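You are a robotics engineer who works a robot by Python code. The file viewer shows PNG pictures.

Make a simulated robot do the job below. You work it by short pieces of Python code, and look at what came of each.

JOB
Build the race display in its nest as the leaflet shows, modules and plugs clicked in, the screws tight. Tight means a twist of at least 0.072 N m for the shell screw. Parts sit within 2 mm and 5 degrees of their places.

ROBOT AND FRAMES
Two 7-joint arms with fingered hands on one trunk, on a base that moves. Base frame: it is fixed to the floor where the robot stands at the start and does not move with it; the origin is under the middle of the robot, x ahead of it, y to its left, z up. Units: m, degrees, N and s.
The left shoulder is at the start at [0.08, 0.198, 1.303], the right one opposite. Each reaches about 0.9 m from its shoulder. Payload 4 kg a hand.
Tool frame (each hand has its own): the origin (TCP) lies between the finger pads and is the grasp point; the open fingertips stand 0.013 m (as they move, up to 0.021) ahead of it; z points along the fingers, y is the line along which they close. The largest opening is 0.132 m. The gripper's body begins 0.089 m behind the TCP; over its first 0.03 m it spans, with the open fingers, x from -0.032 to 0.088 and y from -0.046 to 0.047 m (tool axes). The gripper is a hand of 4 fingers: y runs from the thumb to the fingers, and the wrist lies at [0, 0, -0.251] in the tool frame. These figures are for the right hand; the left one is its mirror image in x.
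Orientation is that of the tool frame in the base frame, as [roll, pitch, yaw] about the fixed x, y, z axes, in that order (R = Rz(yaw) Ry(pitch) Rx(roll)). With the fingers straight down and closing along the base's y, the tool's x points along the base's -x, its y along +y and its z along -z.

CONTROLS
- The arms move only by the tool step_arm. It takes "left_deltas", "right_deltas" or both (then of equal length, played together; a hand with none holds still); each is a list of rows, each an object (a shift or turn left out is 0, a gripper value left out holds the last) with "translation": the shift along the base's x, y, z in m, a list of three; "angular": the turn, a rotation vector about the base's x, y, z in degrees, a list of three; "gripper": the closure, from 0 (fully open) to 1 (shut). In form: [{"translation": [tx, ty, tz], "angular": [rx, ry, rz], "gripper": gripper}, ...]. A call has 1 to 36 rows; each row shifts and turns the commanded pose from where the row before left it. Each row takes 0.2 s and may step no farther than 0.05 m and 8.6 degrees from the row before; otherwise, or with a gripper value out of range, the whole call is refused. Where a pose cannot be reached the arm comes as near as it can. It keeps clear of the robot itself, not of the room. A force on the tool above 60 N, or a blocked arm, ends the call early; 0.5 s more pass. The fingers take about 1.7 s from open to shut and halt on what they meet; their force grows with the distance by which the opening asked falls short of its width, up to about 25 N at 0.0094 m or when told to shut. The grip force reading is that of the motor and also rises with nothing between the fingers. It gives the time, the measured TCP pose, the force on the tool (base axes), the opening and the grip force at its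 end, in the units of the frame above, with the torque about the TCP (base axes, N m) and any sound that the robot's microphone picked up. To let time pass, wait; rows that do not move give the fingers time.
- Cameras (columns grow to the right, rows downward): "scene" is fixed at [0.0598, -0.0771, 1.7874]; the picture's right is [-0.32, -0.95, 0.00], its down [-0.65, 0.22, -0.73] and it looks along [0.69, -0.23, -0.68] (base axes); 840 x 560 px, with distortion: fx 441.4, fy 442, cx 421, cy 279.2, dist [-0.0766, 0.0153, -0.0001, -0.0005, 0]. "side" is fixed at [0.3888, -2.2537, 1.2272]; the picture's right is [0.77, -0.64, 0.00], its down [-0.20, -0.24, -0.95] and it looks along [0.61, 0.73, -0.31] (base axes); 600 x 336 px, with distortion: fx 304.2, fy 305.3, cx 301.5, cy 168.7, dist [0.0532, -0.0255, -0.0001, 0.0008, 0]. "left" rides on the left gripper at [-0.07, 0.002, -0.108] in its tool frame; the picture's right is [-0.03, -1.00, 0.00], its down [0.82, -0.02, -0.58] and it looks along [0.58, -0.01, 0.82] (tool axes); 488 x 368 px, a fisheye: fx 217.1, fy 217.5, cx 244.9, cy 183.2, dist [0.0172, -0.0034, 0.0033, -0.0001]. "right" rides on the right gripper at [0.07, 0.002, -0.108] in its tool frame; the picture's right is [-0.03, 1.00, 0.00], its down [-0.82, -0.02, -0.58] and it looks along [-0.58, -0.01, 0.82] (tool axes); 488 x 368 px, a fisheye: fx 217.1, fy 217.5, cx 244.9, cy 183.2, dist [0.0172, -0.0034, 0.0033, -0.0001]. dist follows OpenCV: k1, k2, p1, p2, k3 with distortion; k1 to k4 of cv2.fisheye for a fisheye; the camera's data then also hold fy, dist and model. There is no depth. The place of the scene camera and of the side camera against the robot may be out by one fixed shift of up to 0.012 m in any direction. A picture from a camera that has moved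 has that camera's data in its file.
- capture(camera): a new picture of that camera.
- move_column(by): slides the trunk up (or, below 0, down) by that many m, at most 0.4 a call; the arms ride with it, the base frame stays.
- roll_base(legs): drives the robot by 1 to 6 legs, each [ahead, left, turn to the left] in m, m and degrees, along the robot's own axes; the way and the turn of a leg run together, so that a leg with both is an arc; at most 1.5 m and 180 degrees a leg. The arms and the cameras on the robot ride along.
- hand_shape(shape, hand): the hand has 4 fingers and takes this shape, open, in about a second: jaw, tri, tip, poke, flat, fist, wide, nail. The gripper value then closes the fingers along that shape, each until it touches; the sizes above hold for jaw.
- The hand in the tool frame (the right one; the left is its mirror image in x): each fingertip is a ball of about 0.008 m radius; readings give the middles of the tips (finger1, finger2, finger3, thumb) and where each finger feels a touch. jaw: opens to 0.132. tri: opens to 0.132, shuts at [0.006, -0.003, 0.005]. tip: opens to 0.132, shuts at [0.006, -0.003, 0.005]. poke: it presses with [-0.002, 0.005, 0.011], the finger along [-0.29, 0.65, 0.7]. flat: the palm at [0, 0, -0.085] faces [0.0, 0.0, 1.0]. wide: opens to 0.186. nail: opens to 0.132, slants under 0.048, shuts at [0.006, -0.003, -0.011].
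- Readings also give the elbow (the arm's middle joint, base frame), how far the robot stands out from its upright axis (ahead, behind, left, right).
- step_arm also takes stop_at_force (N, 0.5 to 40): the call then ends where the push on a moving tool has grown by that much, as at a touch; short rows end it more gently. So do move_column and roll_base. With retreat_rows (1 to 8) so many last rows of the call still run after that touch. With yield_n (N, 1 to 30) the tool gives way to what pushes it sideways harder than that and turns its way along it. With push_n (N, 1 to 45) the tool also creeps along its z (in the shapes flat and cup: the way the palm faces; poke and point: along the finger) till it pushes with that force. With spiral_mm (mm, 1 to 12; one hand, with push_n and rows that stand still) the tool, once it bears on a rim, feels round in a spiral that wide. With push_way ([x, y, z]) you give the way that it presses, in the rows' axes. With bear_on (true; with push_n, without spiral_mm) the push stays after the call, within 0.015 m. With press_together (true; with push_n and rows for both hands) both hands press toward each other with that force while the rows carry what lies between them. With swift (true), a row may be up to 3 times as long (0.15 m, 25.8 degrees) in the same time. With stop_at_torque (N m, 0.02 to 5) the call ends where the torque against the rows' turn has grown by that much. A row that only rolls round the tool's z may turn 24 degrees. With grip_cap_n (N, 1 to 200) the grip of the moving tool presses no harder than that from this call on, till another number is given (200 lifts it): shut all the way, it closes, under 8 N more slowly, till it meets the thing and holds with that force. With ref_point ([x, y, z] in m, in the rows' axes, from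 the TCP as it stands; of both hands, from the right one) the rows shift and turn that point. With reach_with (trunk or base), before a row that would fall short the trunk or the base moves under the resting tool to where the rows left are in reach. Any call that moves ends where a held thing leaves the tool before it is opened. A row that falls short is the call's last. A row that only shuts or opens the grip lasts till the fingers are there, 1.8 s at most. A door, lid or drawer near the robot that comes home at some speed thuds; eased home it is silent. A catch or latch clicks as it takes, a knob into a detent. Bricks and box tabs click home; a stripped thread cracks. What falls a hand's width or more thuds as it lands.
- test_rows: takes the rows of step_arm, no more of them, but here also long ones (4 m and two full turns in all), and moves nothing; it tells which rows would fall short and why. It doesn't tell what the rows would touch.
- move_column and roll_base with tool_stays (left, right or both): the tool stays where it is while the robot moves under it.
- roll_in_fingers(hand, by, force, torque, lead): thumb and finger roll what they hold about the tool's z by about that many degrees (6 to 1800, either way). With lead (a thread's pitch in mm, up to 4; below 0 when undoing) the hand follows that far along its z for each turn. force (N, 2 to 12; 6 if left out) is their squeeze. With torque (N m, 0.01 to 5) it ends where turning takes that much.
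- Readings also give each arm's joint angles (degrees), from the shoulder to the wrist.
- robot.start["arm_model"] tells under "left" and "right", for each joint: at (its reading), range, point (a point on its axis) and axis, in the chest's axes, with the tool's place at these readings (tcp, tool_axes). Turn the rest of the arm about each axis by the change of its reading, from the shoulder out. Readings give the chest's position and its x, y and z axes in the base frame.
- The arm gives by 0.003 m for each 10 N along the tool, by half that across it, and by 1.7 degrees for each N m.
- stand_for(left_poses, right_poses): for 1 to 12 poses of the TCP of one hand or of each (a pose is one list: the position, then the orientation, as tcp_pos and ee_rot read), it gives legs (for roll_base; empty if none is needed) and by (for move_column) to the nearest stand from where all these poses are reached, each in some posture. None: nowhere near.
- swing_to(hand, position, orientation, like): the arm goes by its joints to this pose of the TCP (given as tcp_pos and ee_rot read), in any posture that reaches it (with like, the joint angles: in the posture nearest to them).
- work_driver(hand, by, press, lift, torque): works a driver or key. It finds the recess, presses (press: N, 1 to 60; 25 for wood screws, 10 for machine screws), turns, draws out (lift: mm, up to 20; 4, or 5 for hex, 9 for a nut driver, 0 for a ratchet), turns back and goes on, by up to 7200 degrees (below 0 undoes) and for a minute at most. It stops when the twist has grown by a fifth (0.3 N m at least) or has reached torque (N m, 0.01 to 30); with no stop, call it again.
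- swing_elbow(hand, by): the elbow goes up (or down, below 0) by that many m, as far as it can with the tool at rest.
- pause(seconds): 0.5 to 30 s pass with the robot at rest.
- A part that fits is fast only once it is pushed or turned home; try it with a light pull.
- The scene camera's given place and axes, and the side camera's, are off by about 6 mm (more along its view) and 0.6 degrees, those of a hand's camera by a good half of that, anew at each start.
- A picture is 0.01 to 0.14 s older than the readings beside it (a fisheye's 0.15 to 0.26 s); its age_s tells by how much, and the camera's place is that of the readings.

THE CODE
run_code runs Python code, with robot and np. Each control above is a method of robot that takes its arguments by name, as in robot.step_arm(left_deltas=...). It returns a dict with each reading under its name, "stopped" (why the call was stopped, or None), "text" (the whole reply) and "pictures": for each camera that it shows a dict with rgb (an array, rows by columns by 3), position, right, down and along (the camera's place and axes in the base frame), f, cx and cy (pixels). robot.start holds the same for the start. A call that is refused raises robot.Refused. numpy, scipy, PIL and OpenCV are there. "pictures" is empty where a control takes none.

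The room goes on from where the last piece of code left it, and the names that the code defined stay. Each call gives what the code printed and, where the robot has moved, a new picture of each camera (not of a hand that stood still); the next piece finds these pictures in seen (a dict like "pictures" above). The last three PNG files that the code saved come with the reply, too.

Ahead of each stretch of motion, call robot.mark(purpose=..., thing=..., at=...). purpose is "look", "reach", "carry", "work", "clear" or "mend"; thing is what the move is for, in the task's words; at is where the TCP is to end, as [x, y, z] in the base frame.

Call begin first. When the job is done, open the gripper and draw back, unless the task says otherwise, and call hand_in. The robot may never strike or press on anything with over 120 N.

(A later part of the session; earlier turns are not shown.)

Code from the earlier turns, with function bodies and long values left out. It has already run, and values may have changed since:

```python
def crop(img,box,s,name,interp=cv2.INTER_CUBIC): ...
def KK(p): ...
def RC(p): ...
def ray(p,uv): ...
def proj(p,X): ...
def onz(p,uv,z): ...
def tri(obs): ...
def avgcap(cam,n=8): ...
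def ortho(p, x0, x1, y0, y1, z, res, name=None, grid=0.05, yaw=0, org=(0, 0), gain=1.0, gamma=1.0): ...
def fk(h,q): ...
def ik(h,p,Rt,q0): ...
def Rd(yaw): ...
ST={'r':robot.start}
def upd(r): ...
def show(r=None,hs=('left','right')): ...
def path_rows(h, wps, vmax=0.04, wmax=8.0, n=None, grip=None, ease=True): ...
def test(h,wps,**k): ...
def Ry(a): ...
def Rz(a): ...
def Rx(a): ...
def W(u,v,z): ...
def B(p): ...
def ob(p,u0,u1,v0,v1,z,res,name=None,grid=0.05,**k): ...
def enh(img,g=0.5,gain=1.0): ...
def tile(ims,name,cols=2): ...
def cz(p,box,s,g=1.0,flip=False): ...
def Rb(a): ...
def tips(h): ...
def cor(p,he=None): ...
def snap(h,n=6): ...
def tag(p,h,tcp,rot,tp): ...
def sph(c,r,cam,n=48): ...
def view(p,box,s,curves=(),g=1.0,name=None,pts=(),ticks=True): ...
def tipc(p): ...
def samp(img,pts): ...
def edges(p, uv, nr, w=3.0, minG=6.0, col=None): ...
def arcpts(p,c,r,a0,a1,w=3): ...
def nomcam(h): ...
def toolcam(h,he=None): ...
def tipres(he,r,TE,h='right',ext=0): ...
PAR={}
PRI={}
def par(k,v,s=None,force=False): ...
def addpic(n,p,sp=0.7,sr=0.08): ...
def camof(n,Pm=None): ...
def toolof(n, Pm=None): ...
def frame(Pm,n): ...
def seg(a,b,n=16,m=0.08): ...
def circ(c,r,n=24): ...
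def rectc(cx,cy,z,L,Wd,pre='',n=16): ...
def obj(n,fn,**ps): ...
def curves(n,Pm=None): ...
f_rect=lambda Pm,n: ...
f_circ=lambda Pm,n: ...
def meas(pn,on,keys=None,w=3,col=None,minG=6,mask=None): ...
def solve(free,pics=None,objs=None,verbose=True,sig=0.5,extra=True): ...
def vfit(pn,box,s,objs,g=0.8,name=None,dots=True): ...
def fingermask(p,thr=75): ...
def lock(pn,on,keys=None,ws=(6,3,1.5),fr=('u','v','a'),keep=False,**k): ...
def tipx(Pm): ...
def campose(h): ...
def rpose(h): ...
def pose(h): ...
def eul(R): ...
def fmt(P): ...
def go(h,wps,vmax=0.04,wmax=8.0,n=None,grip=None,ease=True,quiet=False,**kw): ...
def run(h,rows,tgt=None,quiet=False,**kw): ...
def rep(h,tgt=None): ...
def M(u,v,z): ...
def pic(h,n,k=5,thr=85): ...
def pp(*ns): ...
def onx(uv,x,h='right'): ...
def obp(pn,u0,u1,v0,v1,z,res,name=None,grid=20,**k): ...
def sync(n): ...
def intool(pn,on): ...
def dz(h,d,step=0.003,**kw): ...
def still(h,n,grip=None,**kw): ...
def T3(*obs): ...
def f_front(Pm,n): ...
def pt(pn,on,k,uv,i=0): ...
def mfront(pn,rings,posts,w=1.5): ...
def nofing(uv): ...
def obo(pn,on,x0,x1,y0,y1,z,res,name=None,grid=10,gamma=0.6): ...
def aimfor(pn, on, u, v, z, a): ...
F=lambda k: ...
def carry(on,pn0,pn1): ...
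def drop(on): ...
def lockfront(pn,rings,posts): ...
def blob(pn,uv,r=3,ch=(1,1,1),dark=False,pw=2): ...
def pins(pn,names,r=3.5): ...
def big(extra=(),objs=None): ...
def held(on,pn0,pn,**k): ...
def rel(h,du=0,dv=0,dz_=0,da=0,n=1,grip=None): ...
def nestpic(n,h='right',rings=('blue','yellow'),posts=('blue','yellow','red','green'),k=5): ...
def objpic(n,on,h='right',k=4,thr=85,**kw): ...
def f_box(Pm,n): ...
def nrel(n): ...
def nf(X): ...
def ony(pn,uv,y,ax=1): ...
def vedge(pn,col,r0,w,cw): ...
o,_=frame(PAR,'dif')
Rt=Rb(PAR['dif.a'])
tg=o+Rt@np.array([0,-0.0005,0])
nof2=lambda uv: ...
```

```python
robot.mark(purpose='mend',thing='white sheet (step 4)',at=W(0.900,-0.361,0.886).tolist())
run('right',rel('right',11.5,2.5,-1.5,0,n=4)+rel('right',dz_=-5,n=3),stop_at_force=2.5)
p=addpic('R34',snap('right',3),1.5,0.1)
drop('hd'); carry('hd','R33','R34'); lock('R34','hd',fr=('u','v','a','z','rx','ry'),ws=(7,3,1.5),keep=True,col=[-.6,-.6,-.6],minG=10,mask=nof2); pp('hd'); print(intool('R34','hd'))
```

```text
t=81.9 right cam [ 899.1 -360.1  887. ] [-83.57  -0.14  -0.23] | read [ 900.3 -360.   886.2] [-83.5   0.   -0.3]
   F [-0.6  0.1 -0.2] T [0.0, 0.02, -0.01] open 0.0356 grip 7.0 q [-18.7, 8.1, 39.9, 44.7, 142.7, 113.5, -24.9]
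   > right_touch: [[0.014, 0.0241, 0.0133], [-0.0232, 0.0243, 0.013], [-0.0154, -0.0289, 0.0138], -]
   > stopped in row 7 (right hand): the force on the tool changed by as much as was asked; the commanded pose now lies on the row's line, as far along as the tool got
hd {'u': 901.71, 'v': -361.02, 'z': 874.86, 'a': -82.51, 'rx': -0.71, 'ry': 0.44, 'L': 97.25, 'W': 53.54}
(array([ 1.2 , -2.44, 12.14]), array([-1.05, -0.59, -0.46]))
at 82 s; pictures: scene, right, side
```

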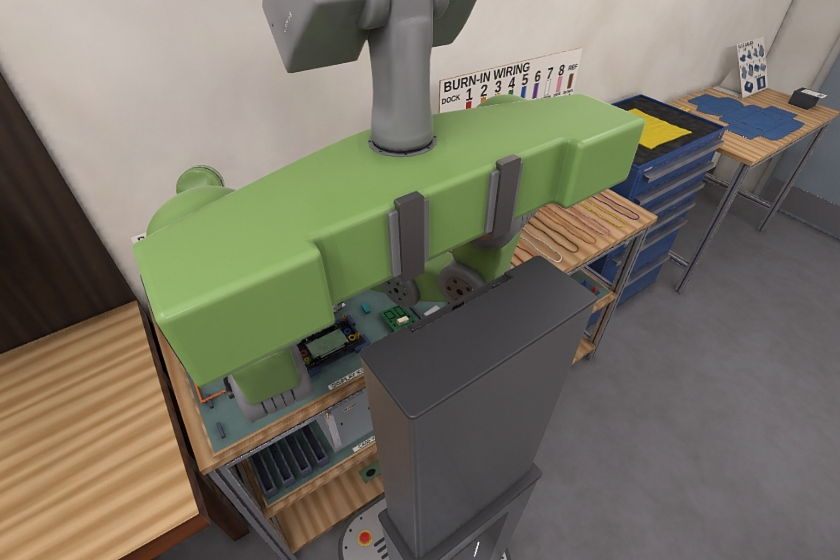

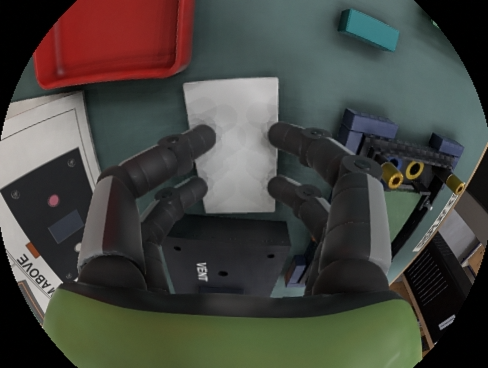

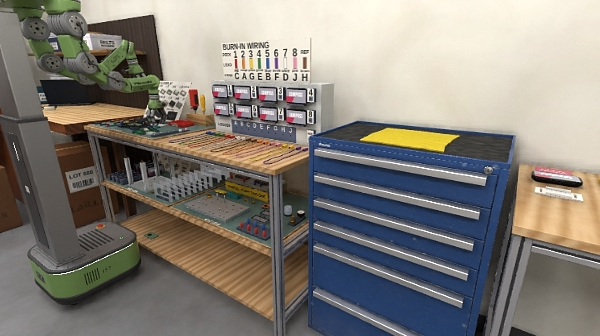

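```python
run('right',rel('right',dz_=1,grip=0.58)+rel('right',dz_=2)+rel('right',1,0,51,n=2),grip_cap_n=200,quiet=True)
upd(robot.hand_shape(shape='nail',hand='right'))
for k in 'uva': PAR['dif.'+k]=PAR['hd.'+k]; PRI['dif.'+k]=(PAR['hd.'+k],50)
drop('dif')
robot.mark(purpose='reach',thing='white sheet (step 4)',at=W(0.902,-0.361,0.871).tolist())
o,_=frame(PAR,'dif'); Rt=Rb(PAR['dif.a'])
run('right',rel('right',grip=0.593),quiet=True)
go('right',[([o[0],o[1],0.92],Rt),([o[0],o[1],0.886],Rt)],vmax=0.02)
p=addpic('R35',snap('right',4),1.0,0.1)
lock('R35','dif',col=[-.6,-.6,-.6],minG=10,mask=nofing,keep=True); sync('R35'); pp('dif'); print(intool('R35','dif')); print(tips('right'))
vfit('R35',(120,40,360,250),4,['dif'],0.9,name='a.png');
```

```text
t=90.3 right cam [ 902.9 -363.   883.8] [-82.65  -0.06   0.12] | read [ 903.  -361.3  885.1] [-82.5   0.    0.1] | aim [ 901.7 -361.   886. ] [-82.51   0.    -0.  ]
   F [-0.1  0.  -0.3] T [0.0, 0.02, -0.02] open 0.0522 grip 0.1 q [-18.4, 8.7, 38.8, 45.0, 143.0, 112.7, -25.8]
dif {'u': 900.91, 'v': -362.75, 'z': 874.89, 'a': -82.82, 'L': 97.25, 'W': 53.54}
(array([-0.5 ,  1.93,  8.93]), array([ 0.17, -0.06, -0.12]))
[[ 0.0183  0.0358 -0.0061]
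 [-0.0179  0.0351 -0.0072]
 [-0.0188 -0.0342 -0.0067]
 [ 0.0174 -0.035  -0.0072]]
at 90 s; pictures: scene, right, side, a.png
```

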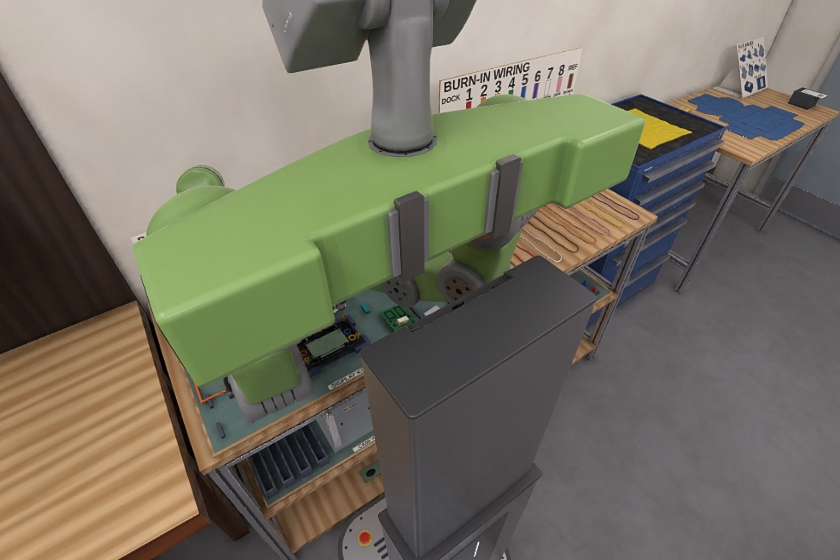

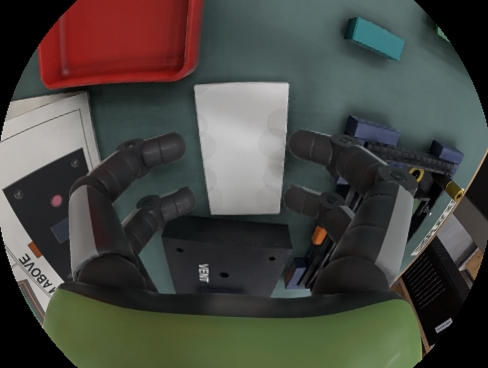

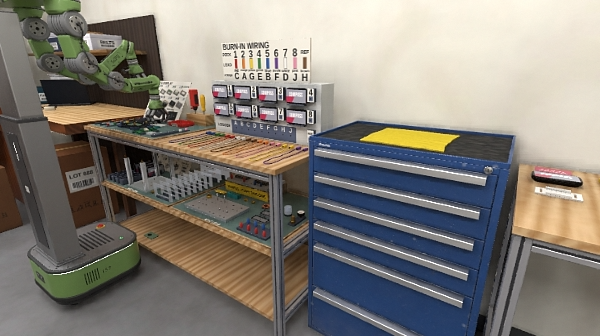

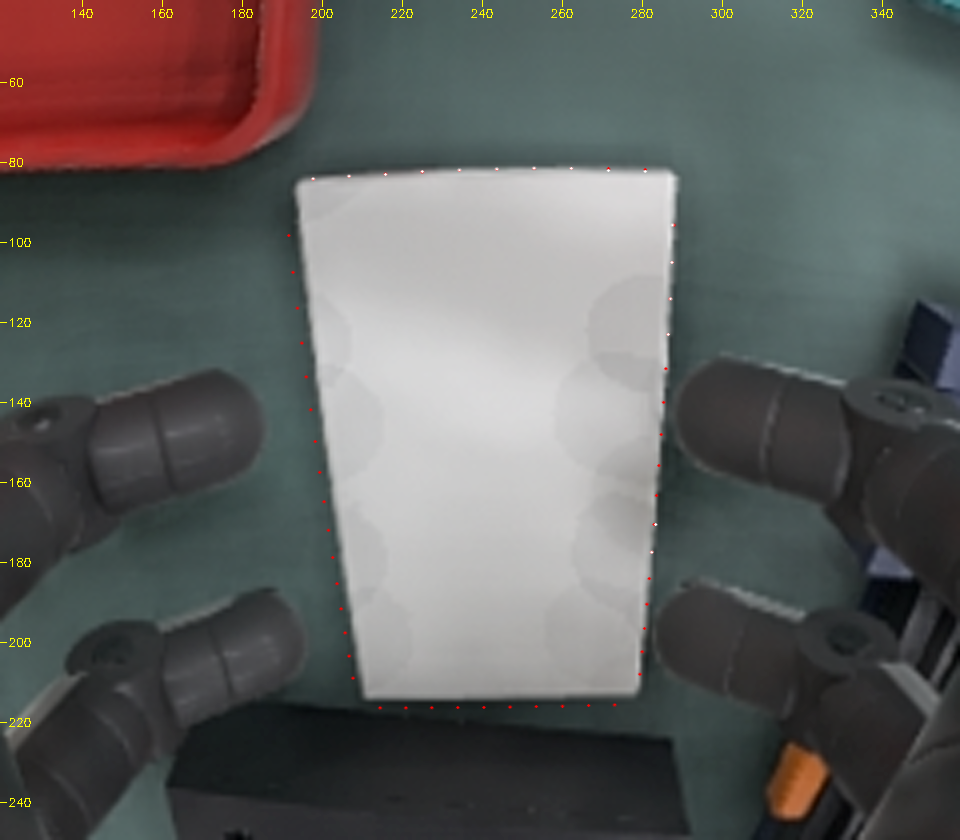

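```python
lock('R35','dif',fr=('u','v','a','z'),col=[-.6,-.6,-.6],minG=10,mask=nofing,keep=True); it=intool('R35','dif'); print(it)
t,R=toolof('R35'); d=B(R@np.array([it[0][0],it[0][1]*0.85,0]))
run('right',rel('right',d[0],d[1],-3,0,n=2)+rel('right',dz_=-(it[0][2]+2.5),n=6),stop_at_force=3)
p=addpic('R36',snap('right',3),1.0,0.1)
lock('R36','dif',fr=('u','v','a','z'),col=[-.6,-.6,-.6],minG=10,mask=nofing,keep=True); print(intool('R36','dif'))
```

```text
(array([-1.02,  2.72, 12.02]), array([ 0.21, -0.06, -0.12]))
t=92.7 right cam [ 901.3 -363.1  872.3] [-82.59  -0.09   0.17] | read [ 899.8 -362.3  871.1] [-82.6   0.    0.1]
   F [ 0.9 -0.2  1.1] T [0.0, 0.01, 0.0] open 0.0532 grip 0.1 q [-18.5, 8.7, 37.1, 45.0, 144.2, 110.3, -24.5]
   > right_touch: [-, [-0.0194, 0.0327, 0.0019], -, -]
   > stopped in row 8 (right hand): the force on the tool changed by as much as was asked; the commanded pose now lies on the row's line, as far along as the tool got
(array([-0.71, -0.58, -3.11]), array([ 0.38, -0.09, -0.17]))
at 93 s; pictures: scene, right, side
```

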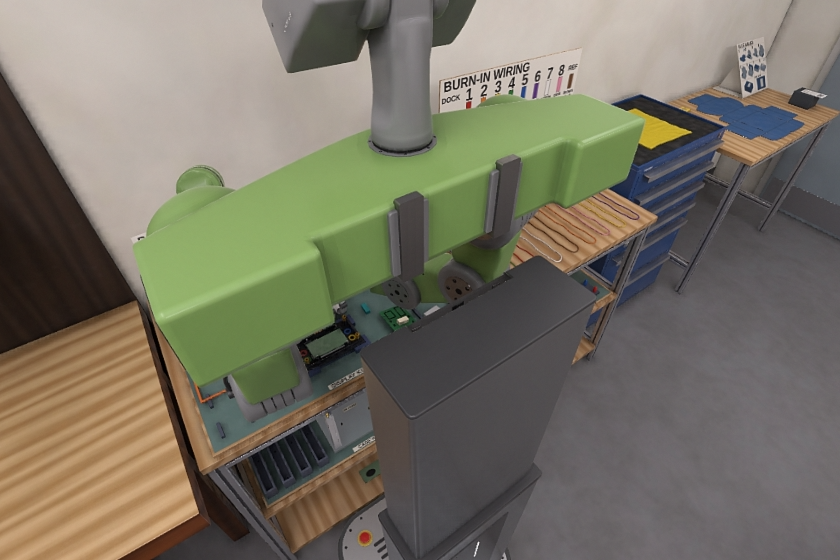

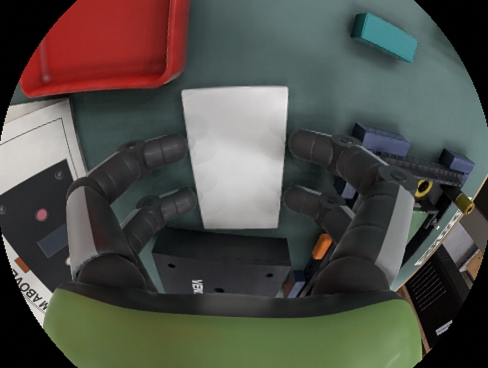

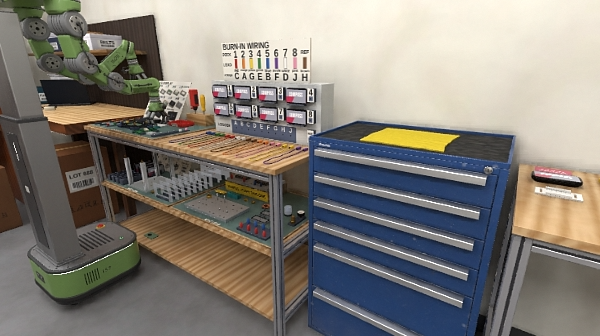

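```python
still('right',3,push_n=4,quiet=True)
still('right',3,grip=1.0,push_n=3,grip_cap_n=6)
if ST['r']['right_grip_force']>3.5:
    robot.mark(purpose='carry',thing='white sheet (step 4)',at=W(0.776,-0.305,0.892).tolist())
    r=run('right',rel('right',dz_=4)+rel('right',dz_=16,n=2))
    if not r['stopped'] and r['right_grip_force']>3.5:
        p=addpic('R37',snap('right',3),1.0,0.1)
        t,R=toolof('R37'); c0=B(t+R@np.array([-0.7,0,-3])*1e-3)*1000
        drop('hd'); obj('hd',f_box,u=c0[0],v=c0[1],z=c0[2],a=eul(R)[0],rx=(0,0.5),ry=(0,0.5),L=(97.7,0.01),W=(53.7,0.01),t=(4,None))
        DC=dict(col=[-.6,-.6,-.6],minG=10,mask=nofing)
        held('hd','R37','R37',**DC); sync('R37')
        tp,Rt=aimfor('R37','hd',F('u'),F('v')-1,F('z')+28,F('a')-90)
        go('right',[(M(898,-360,935),None),(M(800,-320,942),Rb(-89)),(tp+[0,0,0.026],Rt),(tp,Rt)],vmax=0.025)
        nestpic('R38'); held('hd','R37','R38',**DC); print(nrel('R38'))
        vfit('R38',(140,40,340,280),5,['hd','front'],0.7,name='a.png',dots=False);
```

```text
t=94.9 right cam [ 899.8 -362.3  869.5] [-82.55  -0.18   0.34] | read [ 899.  -362.1  868.7] [-82.7  -0.1   0.4]
   F [-0.4 -0.2  1.9] T [0.01, -0.07, 0.01] open 0.0474 grip 5.8 q [-18.5, 8.7, 36.8, 45.1, 144.4, 109.7, -24.1]
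   > left_mean force: [-0.29, 0.13, -0.14]
   > right_mean force: [0.14, -0.12, 1.17]
   > right_touch: [[0.0203, 0.0265, -0.0029], [-0.0168, 0.0271, -0.0027], [-0.0201, -0.0273, -0.0013], [0.0184, -0.0269, -0.0034]]
t=95.9 right cam [ 899.7 -362.4  888.1] [-82.66  -0.16   0.4 ] | read [ 900.  -361.4  888.6] [-82.7  -0.1   0.4]
   F [ 0.   0.1 -1. ] T [0.04, -0.02, 0.01] open 0.0474 grip 5.5 q [-18.5, 7.3, 39.9, 46.2, 142.3, 113.8, -26.2]
   > right_touch: [[0.0187, 0.027, -0.003], [-0.0179, 0.027, -0.0024], [-0.0188, -0.0272, -0.0022], [0.0177, -0.0266, -0.003]]
hd in nest frame [123.33 -54.22  10.89] a -82.41 tilt -0.0 0.4 in tool [-1.39  0.06 -4.33]
t=98.4 right cam [ 775.1 -307.7  905.1] [-89.81   0.19  -0.45] | read [ 775.9 -306.8  903.5] [-89.8   0.4  -0.4] | aim [ 776.6 -308.1  905.2] [-90.25  -0.     0.  ]
   F [ 0.3  0.5 -0.3] T [0.0, 0.0, 0.0] open 0.0474 grip 6.2 q [-31.9, -15.1, 50.4, 65.5, 136.0, 125.9, -12.4]
   > right_touch: [[0.0188, 0.0267, -0.0024], [-0.0172, 0.0268, -0.0026], [-0.018, -0.0263, -0.0023], [0.0184, -0.0273, -0.0025]]
hd in nest frame [-1.46 -1.07 29.39] a -89.69 tilt -0.1 0.4 in tool [-1.23  0.35 -4.88]
(array([-1.13, -2.28, 24.5 ]), array([-89.34,   0.18,  -0.46]))
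at 98 s; pictures: scene, right, side, a.png
```

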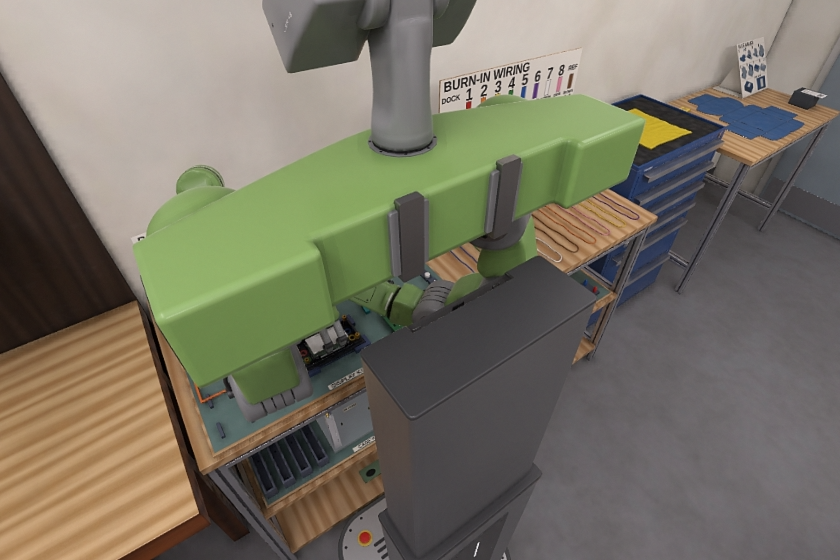

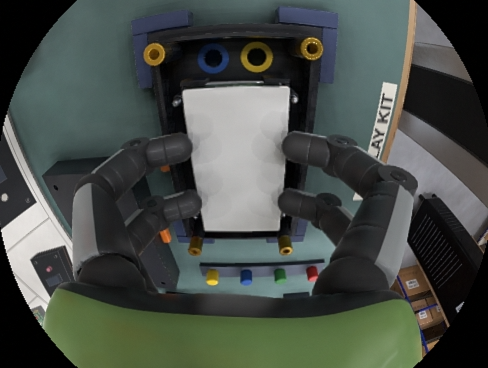

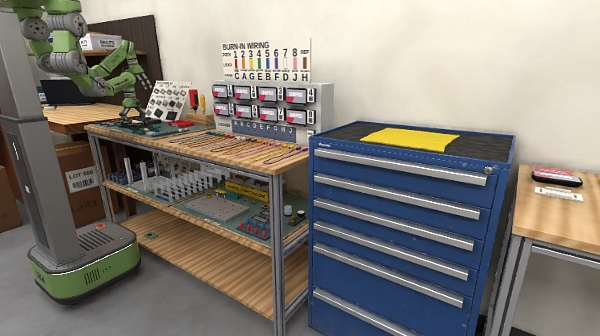

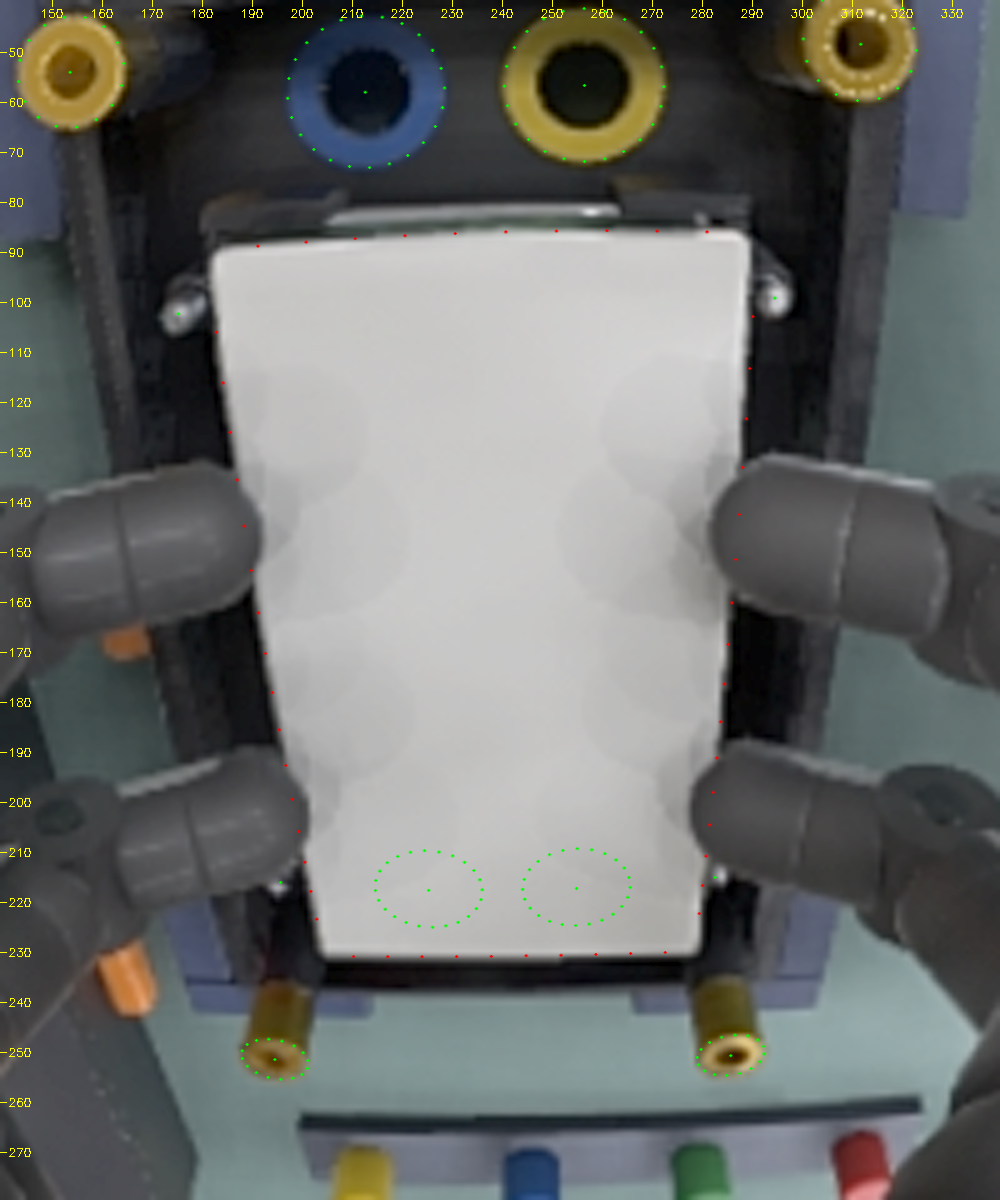

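```python
run('right',rel('right',1.3,1.1,-4,-0.25,n=2)+rel('right',dz_=-6,n=2))
nestpic('R39'); held('hd','R38','R39',**DC); print(nrel('R39'))
tile([vfit('R39',(160,65,310,115),9,['hd'],0.55,dots=False),vfit('R39',(160,205,310,255),9,['hd'],0.55,dots=False)],'a.png',1)
```

```text
t=99.5 right cam [ 778.3 -307.6  895.3] [-90.45   0.27  -0.42] | read [ 779.  -306.8  895. ] [-90.4   0.3  -0.3]
   F [-1.  -0.7  0.3] T [-0.04, -0.01, -0.01] open 0.0474 grip 5.7 q [-31.6, -13.8, 48.5, 64.8, 137.3, 123.8, -10.9]
   > right_touch: [[0.0187, 0.0271, -0.003], [-0.0176, 0.0268, -0.0021], [-0.0181, -0.0276, -0.0033], [0.0182, -0.0267, -0.0015]]
hd in nest frame [ 1.28 -0.09 21.5 ] a -90.37 tilt -0.1 0.2 in tool [-1.2   0.47 -5.15]
(array([ 1.72, -1.27, 16.35]), array([-89.91,   0.25,  -0.42]))
at 100 s; pictures: scene, right, side, a.png
```

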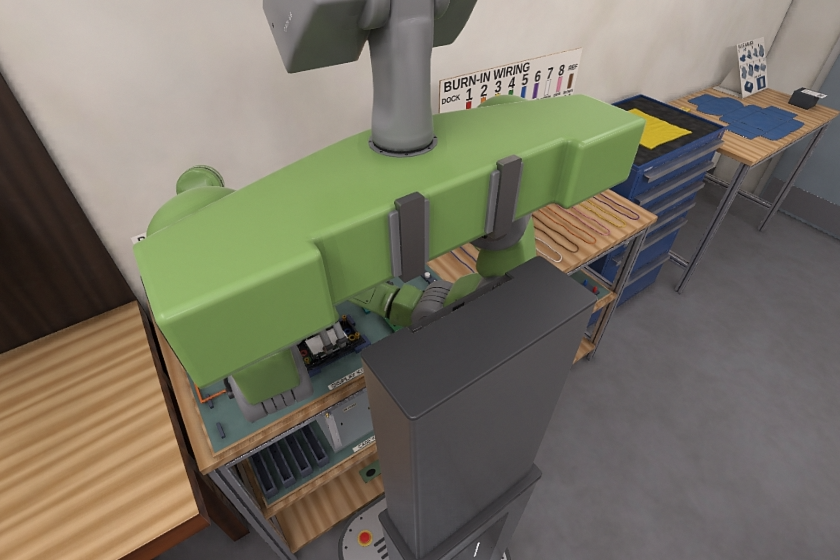

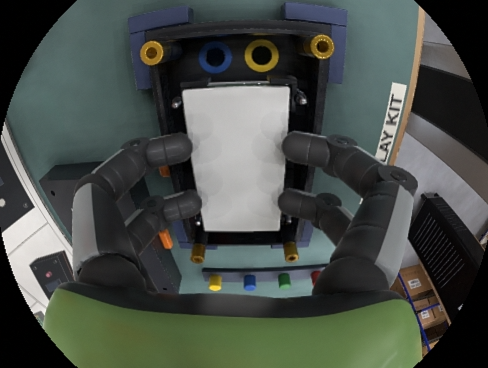

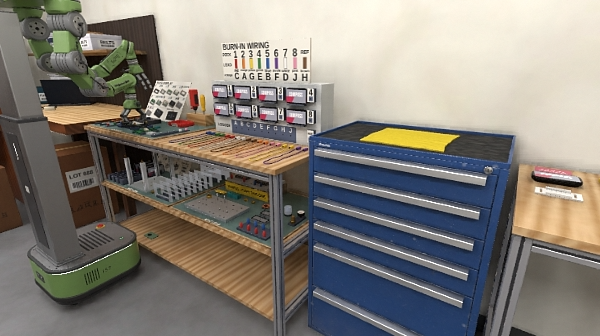

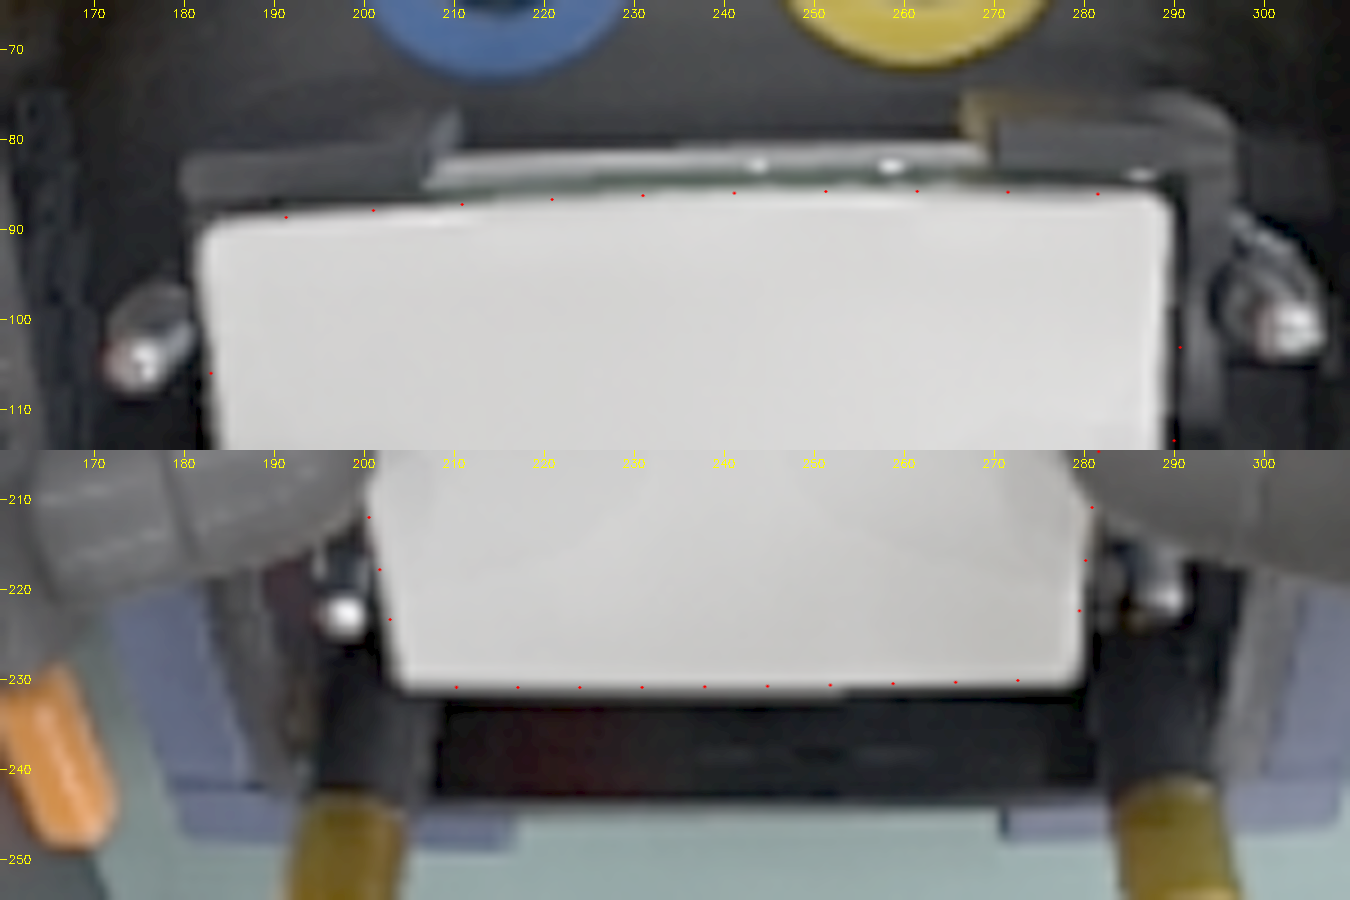

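```python
PAR['hd.W']=53.2; PRI['hd.W']=(53.2,0.01)
run('right',rel('right',-1.3,0,-2.0,0.25,n=2))
nestpic('R40'); held('hd','R39','R40',**DC); print(nrel('R40'))
tile([vfit('R40',(160,65,310,115),9,['hd'],0.55,dots=False),vfit('R40',(160,205,310,255),9,['hd'],0.55,dots=False)],'a.png',1)
```

```text
t=100.3 right cam [ 776.1 -306.   892.7] [-90.35   0.21  -0.48] | read [ 776.3 -306.4  892.9] [-90.4   0.3  -0.3]
   F [-0.3 -0.3  0.4] T [0.0, -0.02, 0.04] open 0.0473 grip 6.4 q [-31.9, -13.9, 48.2, 65.0, 137.5, 123.4, -10.4]
   > right_touch: [[0.0174, 0.027, -0.003], [-0.0192, 0.0273, -0.0025], [-0.0178, -0.0272, -0.0026], [0.0189, -0.0266, -0.0025]]
hd in nest frame [ 1.74 -0.23 18.82] a -90.24 tilt -0.1 0.2 in tool [-1.39  0.14 -4.82]
(array([ 1.84, -1.61, 14.  ]), array([-89.86,   0.22,  -0.44]))
at 100 s; pictures: scene, side, a.png
```

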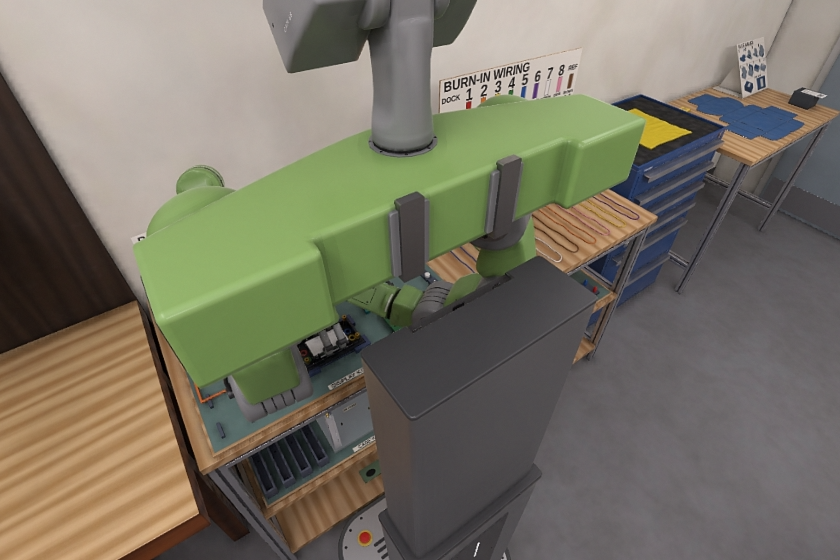

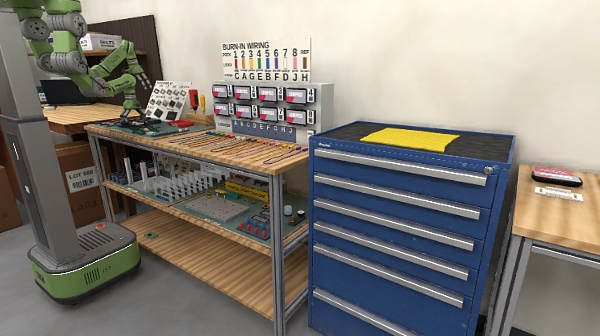

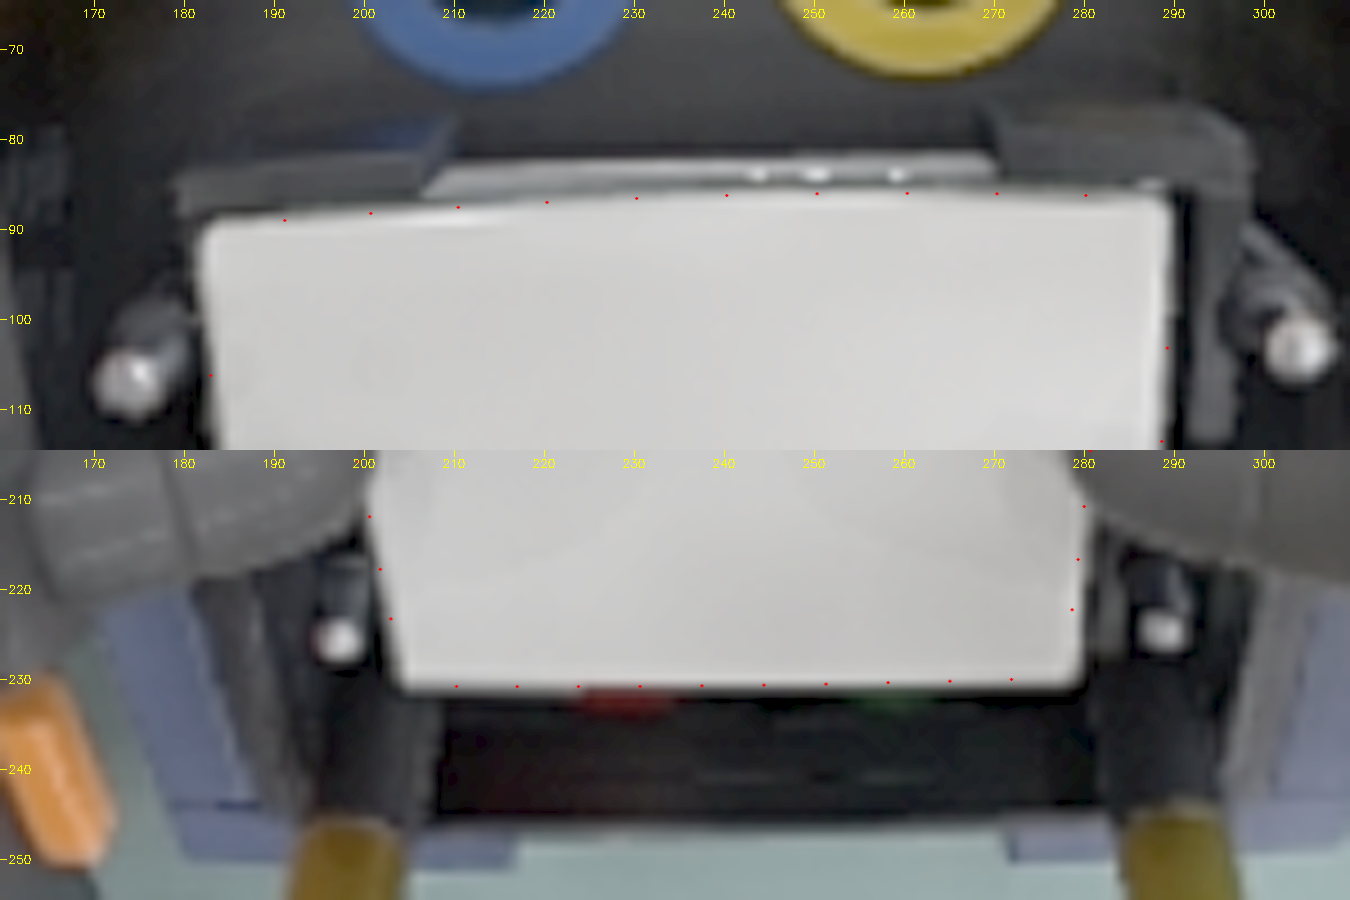

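```python
run('right',rel('right',-1.5,0.4,0,0.15,n=2))
nestpic('R41'); held('hd','R40','R41',**DC); print(nrel('R41'))
tile([vfit('R41',(160,65,310,115),9,['hd'],0.55,dots=False),vfit('R41',(160,205,310,255),9,['hd'],0.55,dots=False)],'a.png',1)
```

```text
t=100.7 right cam [ 776.  -305.7  894. ] [-89.86   0.22  -0.45] | read [ 776.1 -306.4  893.3] [-89.7   0.3  -0.6]
   F [-0.3 -0.1 -0.2] T [0.01, 0.01, -0.02] open 0.0473 grip 5.7 q [-31.9, -14.0, 48.3, 65.0, 137.5, 123.5, -11.0]
   > right_touch: [[0.0178, 0.0263, -0.003], [-0.0192, 0.0274, -0.0033], [-0.0177, -0.0271, -0.0026], [0.0197, -0.027, -0.0024]]
hd in nest frame [ 0.09  0.27 17.24] a -89.85 tilt -0.1 0.3 in tool [-1.36  0.18 -4.8 ]
(array([ 0.25, -1.07, 12.44]), array([-89.52,   0.2 ,  -0.44]))
at 101 s; pictures: scene, side, a.png
```

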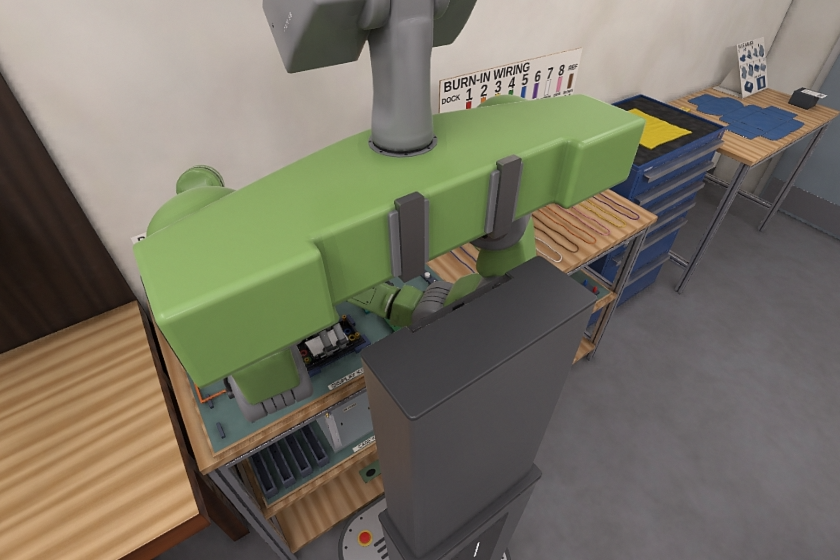

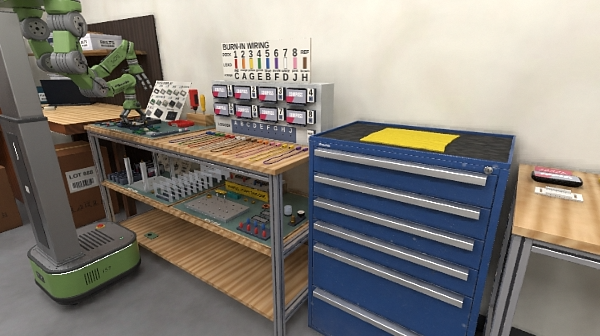

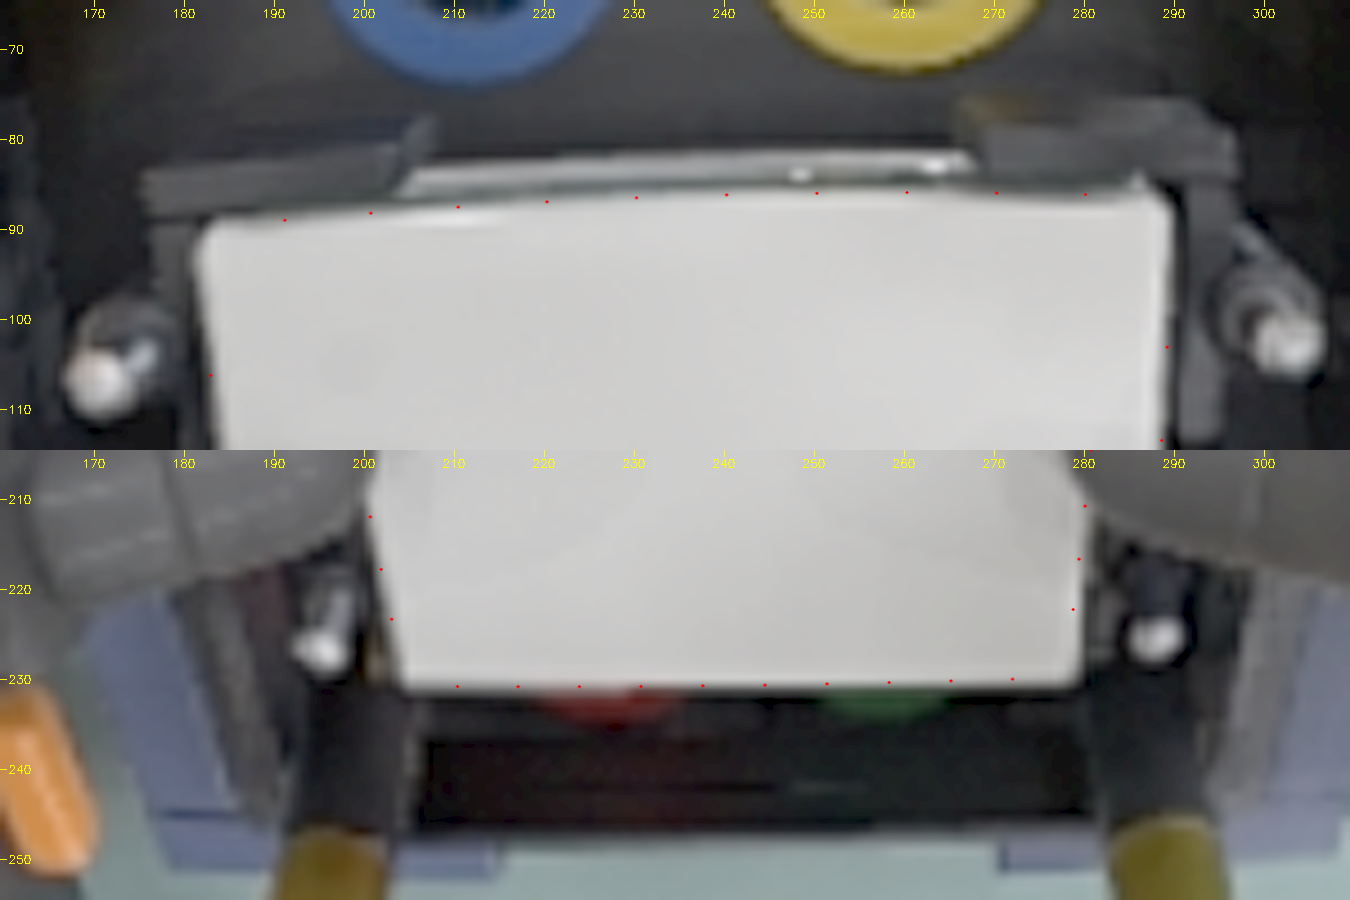

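```python
run('right',rel('right',dz_=-7,n=6),stop_at_force=2.5)
nestpic('R42'); held('hd','R41','R42',**DC); print(nrel('R42'))
tile([vfit('R42',(160,65,310,115),9,['hd'],0.55,dots=False),vfit('R42',(160,205,310,255),9,['hd'],0.55,dots=False)],'a.png',1)
```

```text
t=102.1 right cam [ 775.  -306.1  891.2] [-89.82   0.19  -0.48] | read [ 773.9 -305.8  891.5] [-89.7   0.3  -0.6]
   F [ 1.4 -1.2 -0.9] T [-0.02, 0.01, 0.04] open 0.0474 grip 6.1 q [-32.0, -14.3, 48.1, 65.2, 137.7, 123.2, -10.7]
   > right_touch: [[0.0171, 0.0275, -0.0027], [-0.0186, 0.0271, -0.0027], [-0.0179, -0.0268, -0.002], [0.0192, -0.0263, -0.0012]]
   > stopped in row 4 (right hand): the force on the tool changed by as much as was asked; the commanded pose now lies on the row's line, as far along as the tool got
hd in nest frame [-1.11  0.18 15.49] a -89.55 tilt -0.1 0.2 in tool [-1.49  0.08 -4.81]
(array([-1.05, -1.29, 10.67]), array([-89.29,   0.19,  -0.46]))
at 102 s; pictures: scene, side, a.png
```

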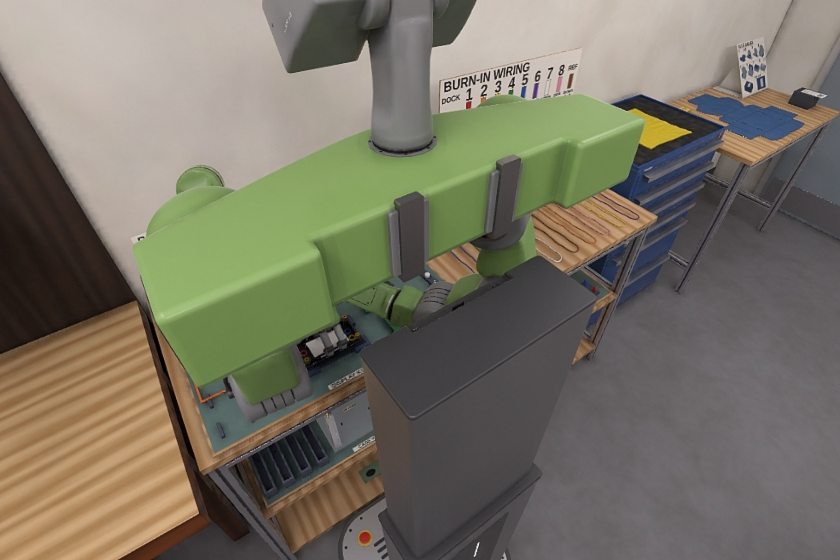

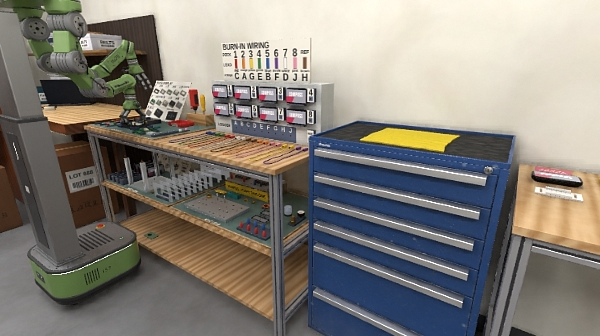

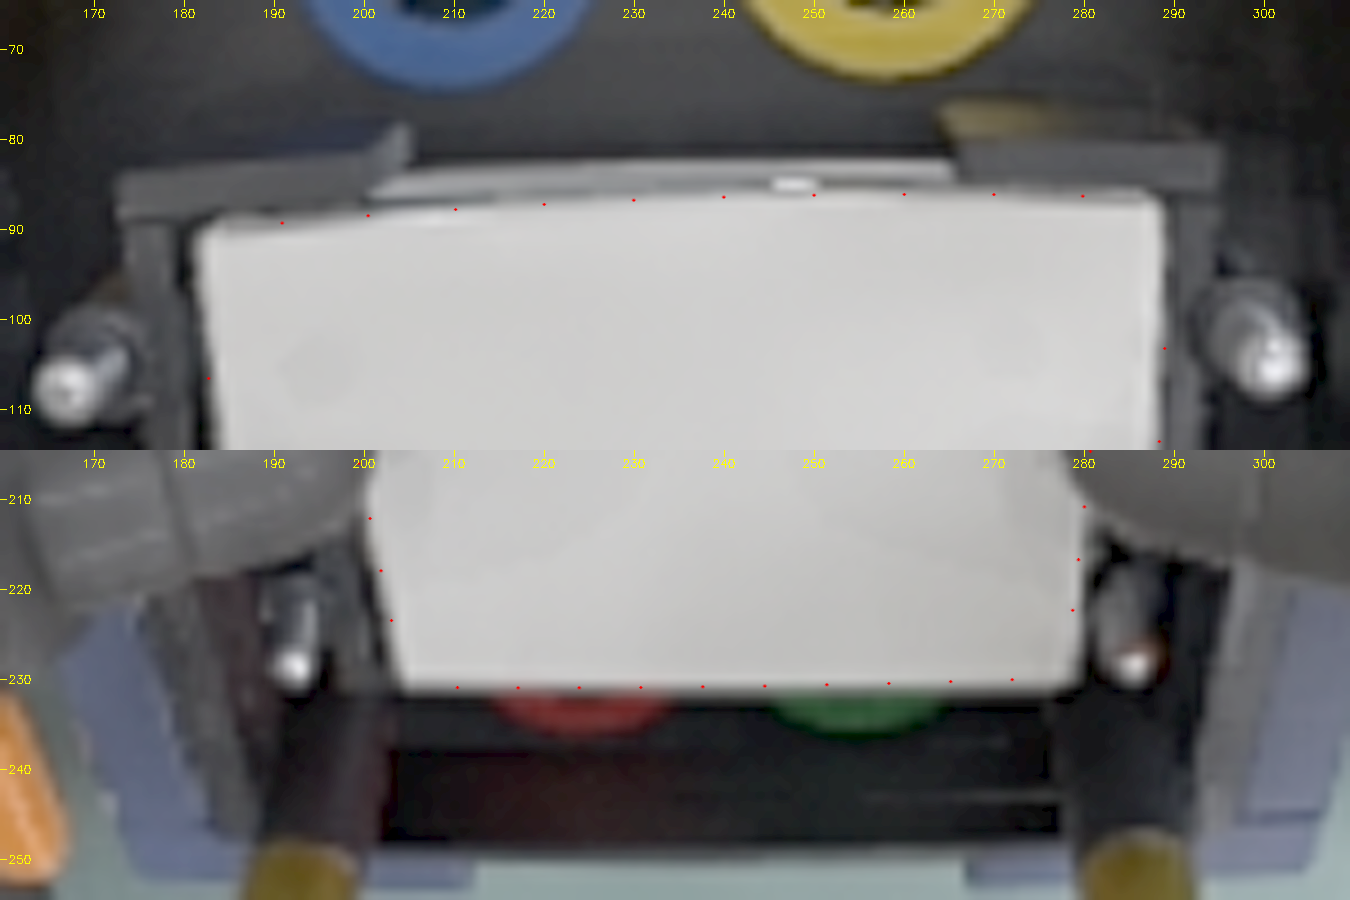

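```python
run('right',rel('right',1.2,0,0.3,-0.4,n=2)+rel('right',n=4))
nestpic('R43'); held('hd','R42','R43',**DC); print(nrel('R43'))
```

```text
t=103.5 right cam [ 776.7 -306.2  892.2] [-90.37   0.31  -0.56] | read [ 775.7 -305.   891.5] [-90.2   0.3  -0.6]
   F [ 0.4 -0.8  0. ] T [-0.01, 0.03, -0.01] open 0.0474 grip 5.9 q [-31.9, -13.9, 48.0, 65.0, 137.6, 123.3, -10.3]
   > left_mean force: [0.15, 0.06, -0.06]
   > right_mean force: [-0.2, 0.37, -0.32]
   > right_touch: [[0.0183, 0.0275, -0.0031], [-0.0194, 0.0268, -0.0029], [-0.0187, -0.0267, -0.003], [0.0189, -0.0277, -0.0004]]
hd in nest frame [-0.19  0.43 15.96] a -90.08 tilt -0.2 0.3 in tool [-1.4   0.13 -4.87]
(array([-0.11, -0.94, 11.08]), array([-89.8 ,   0.27,  -0.55]))
at 104 s; pictures: scene, side
```

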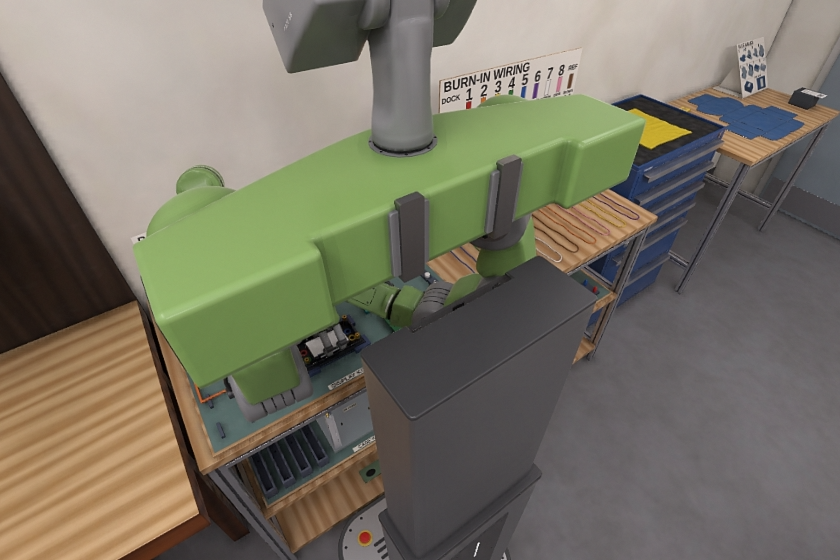

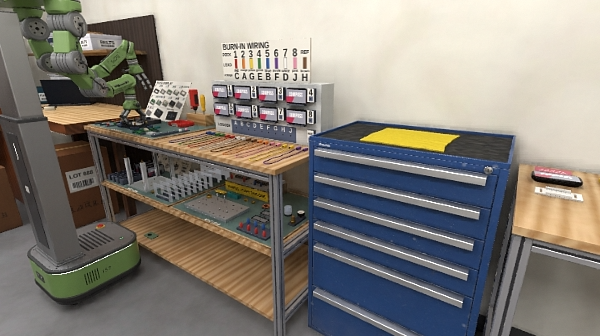

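```python
run('right',rel('right',0,-0.2,-6.5,n=6),stop_at_force=2.5)
nestpic('R44'); held('hd','R43','R44',**DC); print(nrel('R44'))
tile([vfit('R44',(160,65,310,115),9,['hd'],0.55,dots=False),vfit('R44',(160,205,310,255),9,['hd'],0.55,dots=False)],'a.png',1)
```

```text
t=105.2 right cam [ 775.7 -306.8  889.3] [-90.33   0.15  -0.52] | read [ 776.  -307.5  889.2] [-90.2   0.2  -0.5]
   F [-0.9 -0.4  1.3] T [-0.01, -0.04, 0.0] open 0.0485 grip 6.2 q [-31.8, -13.6, 47.5, 64.8, 137.9, 122.7, -10.2]
   > right_touch: [[0.0181, 0.0267, -0.0018], [-0.02, 0.0271, -0.0021], [-0.0178, -0.0266, -0.0028], [0.0187, -0.0264, -0.0028]]
   > stopped in row 6 (right hand): the force on the tool changed by as much as was asked; the commanded pose now lies on the row's line, as far along as the tool got
hd in nest frame [ 0.42 -0.04 12.9 ] a -90.04 tilt 0.1 -0.3 in tool [-1.58  0.6  -4.61]
(array([ 0.98, -1.61,  8.28]), array([-89.81,   0.14,  -0.49]))
at 105 s; pictures: scene, side, a.png
```

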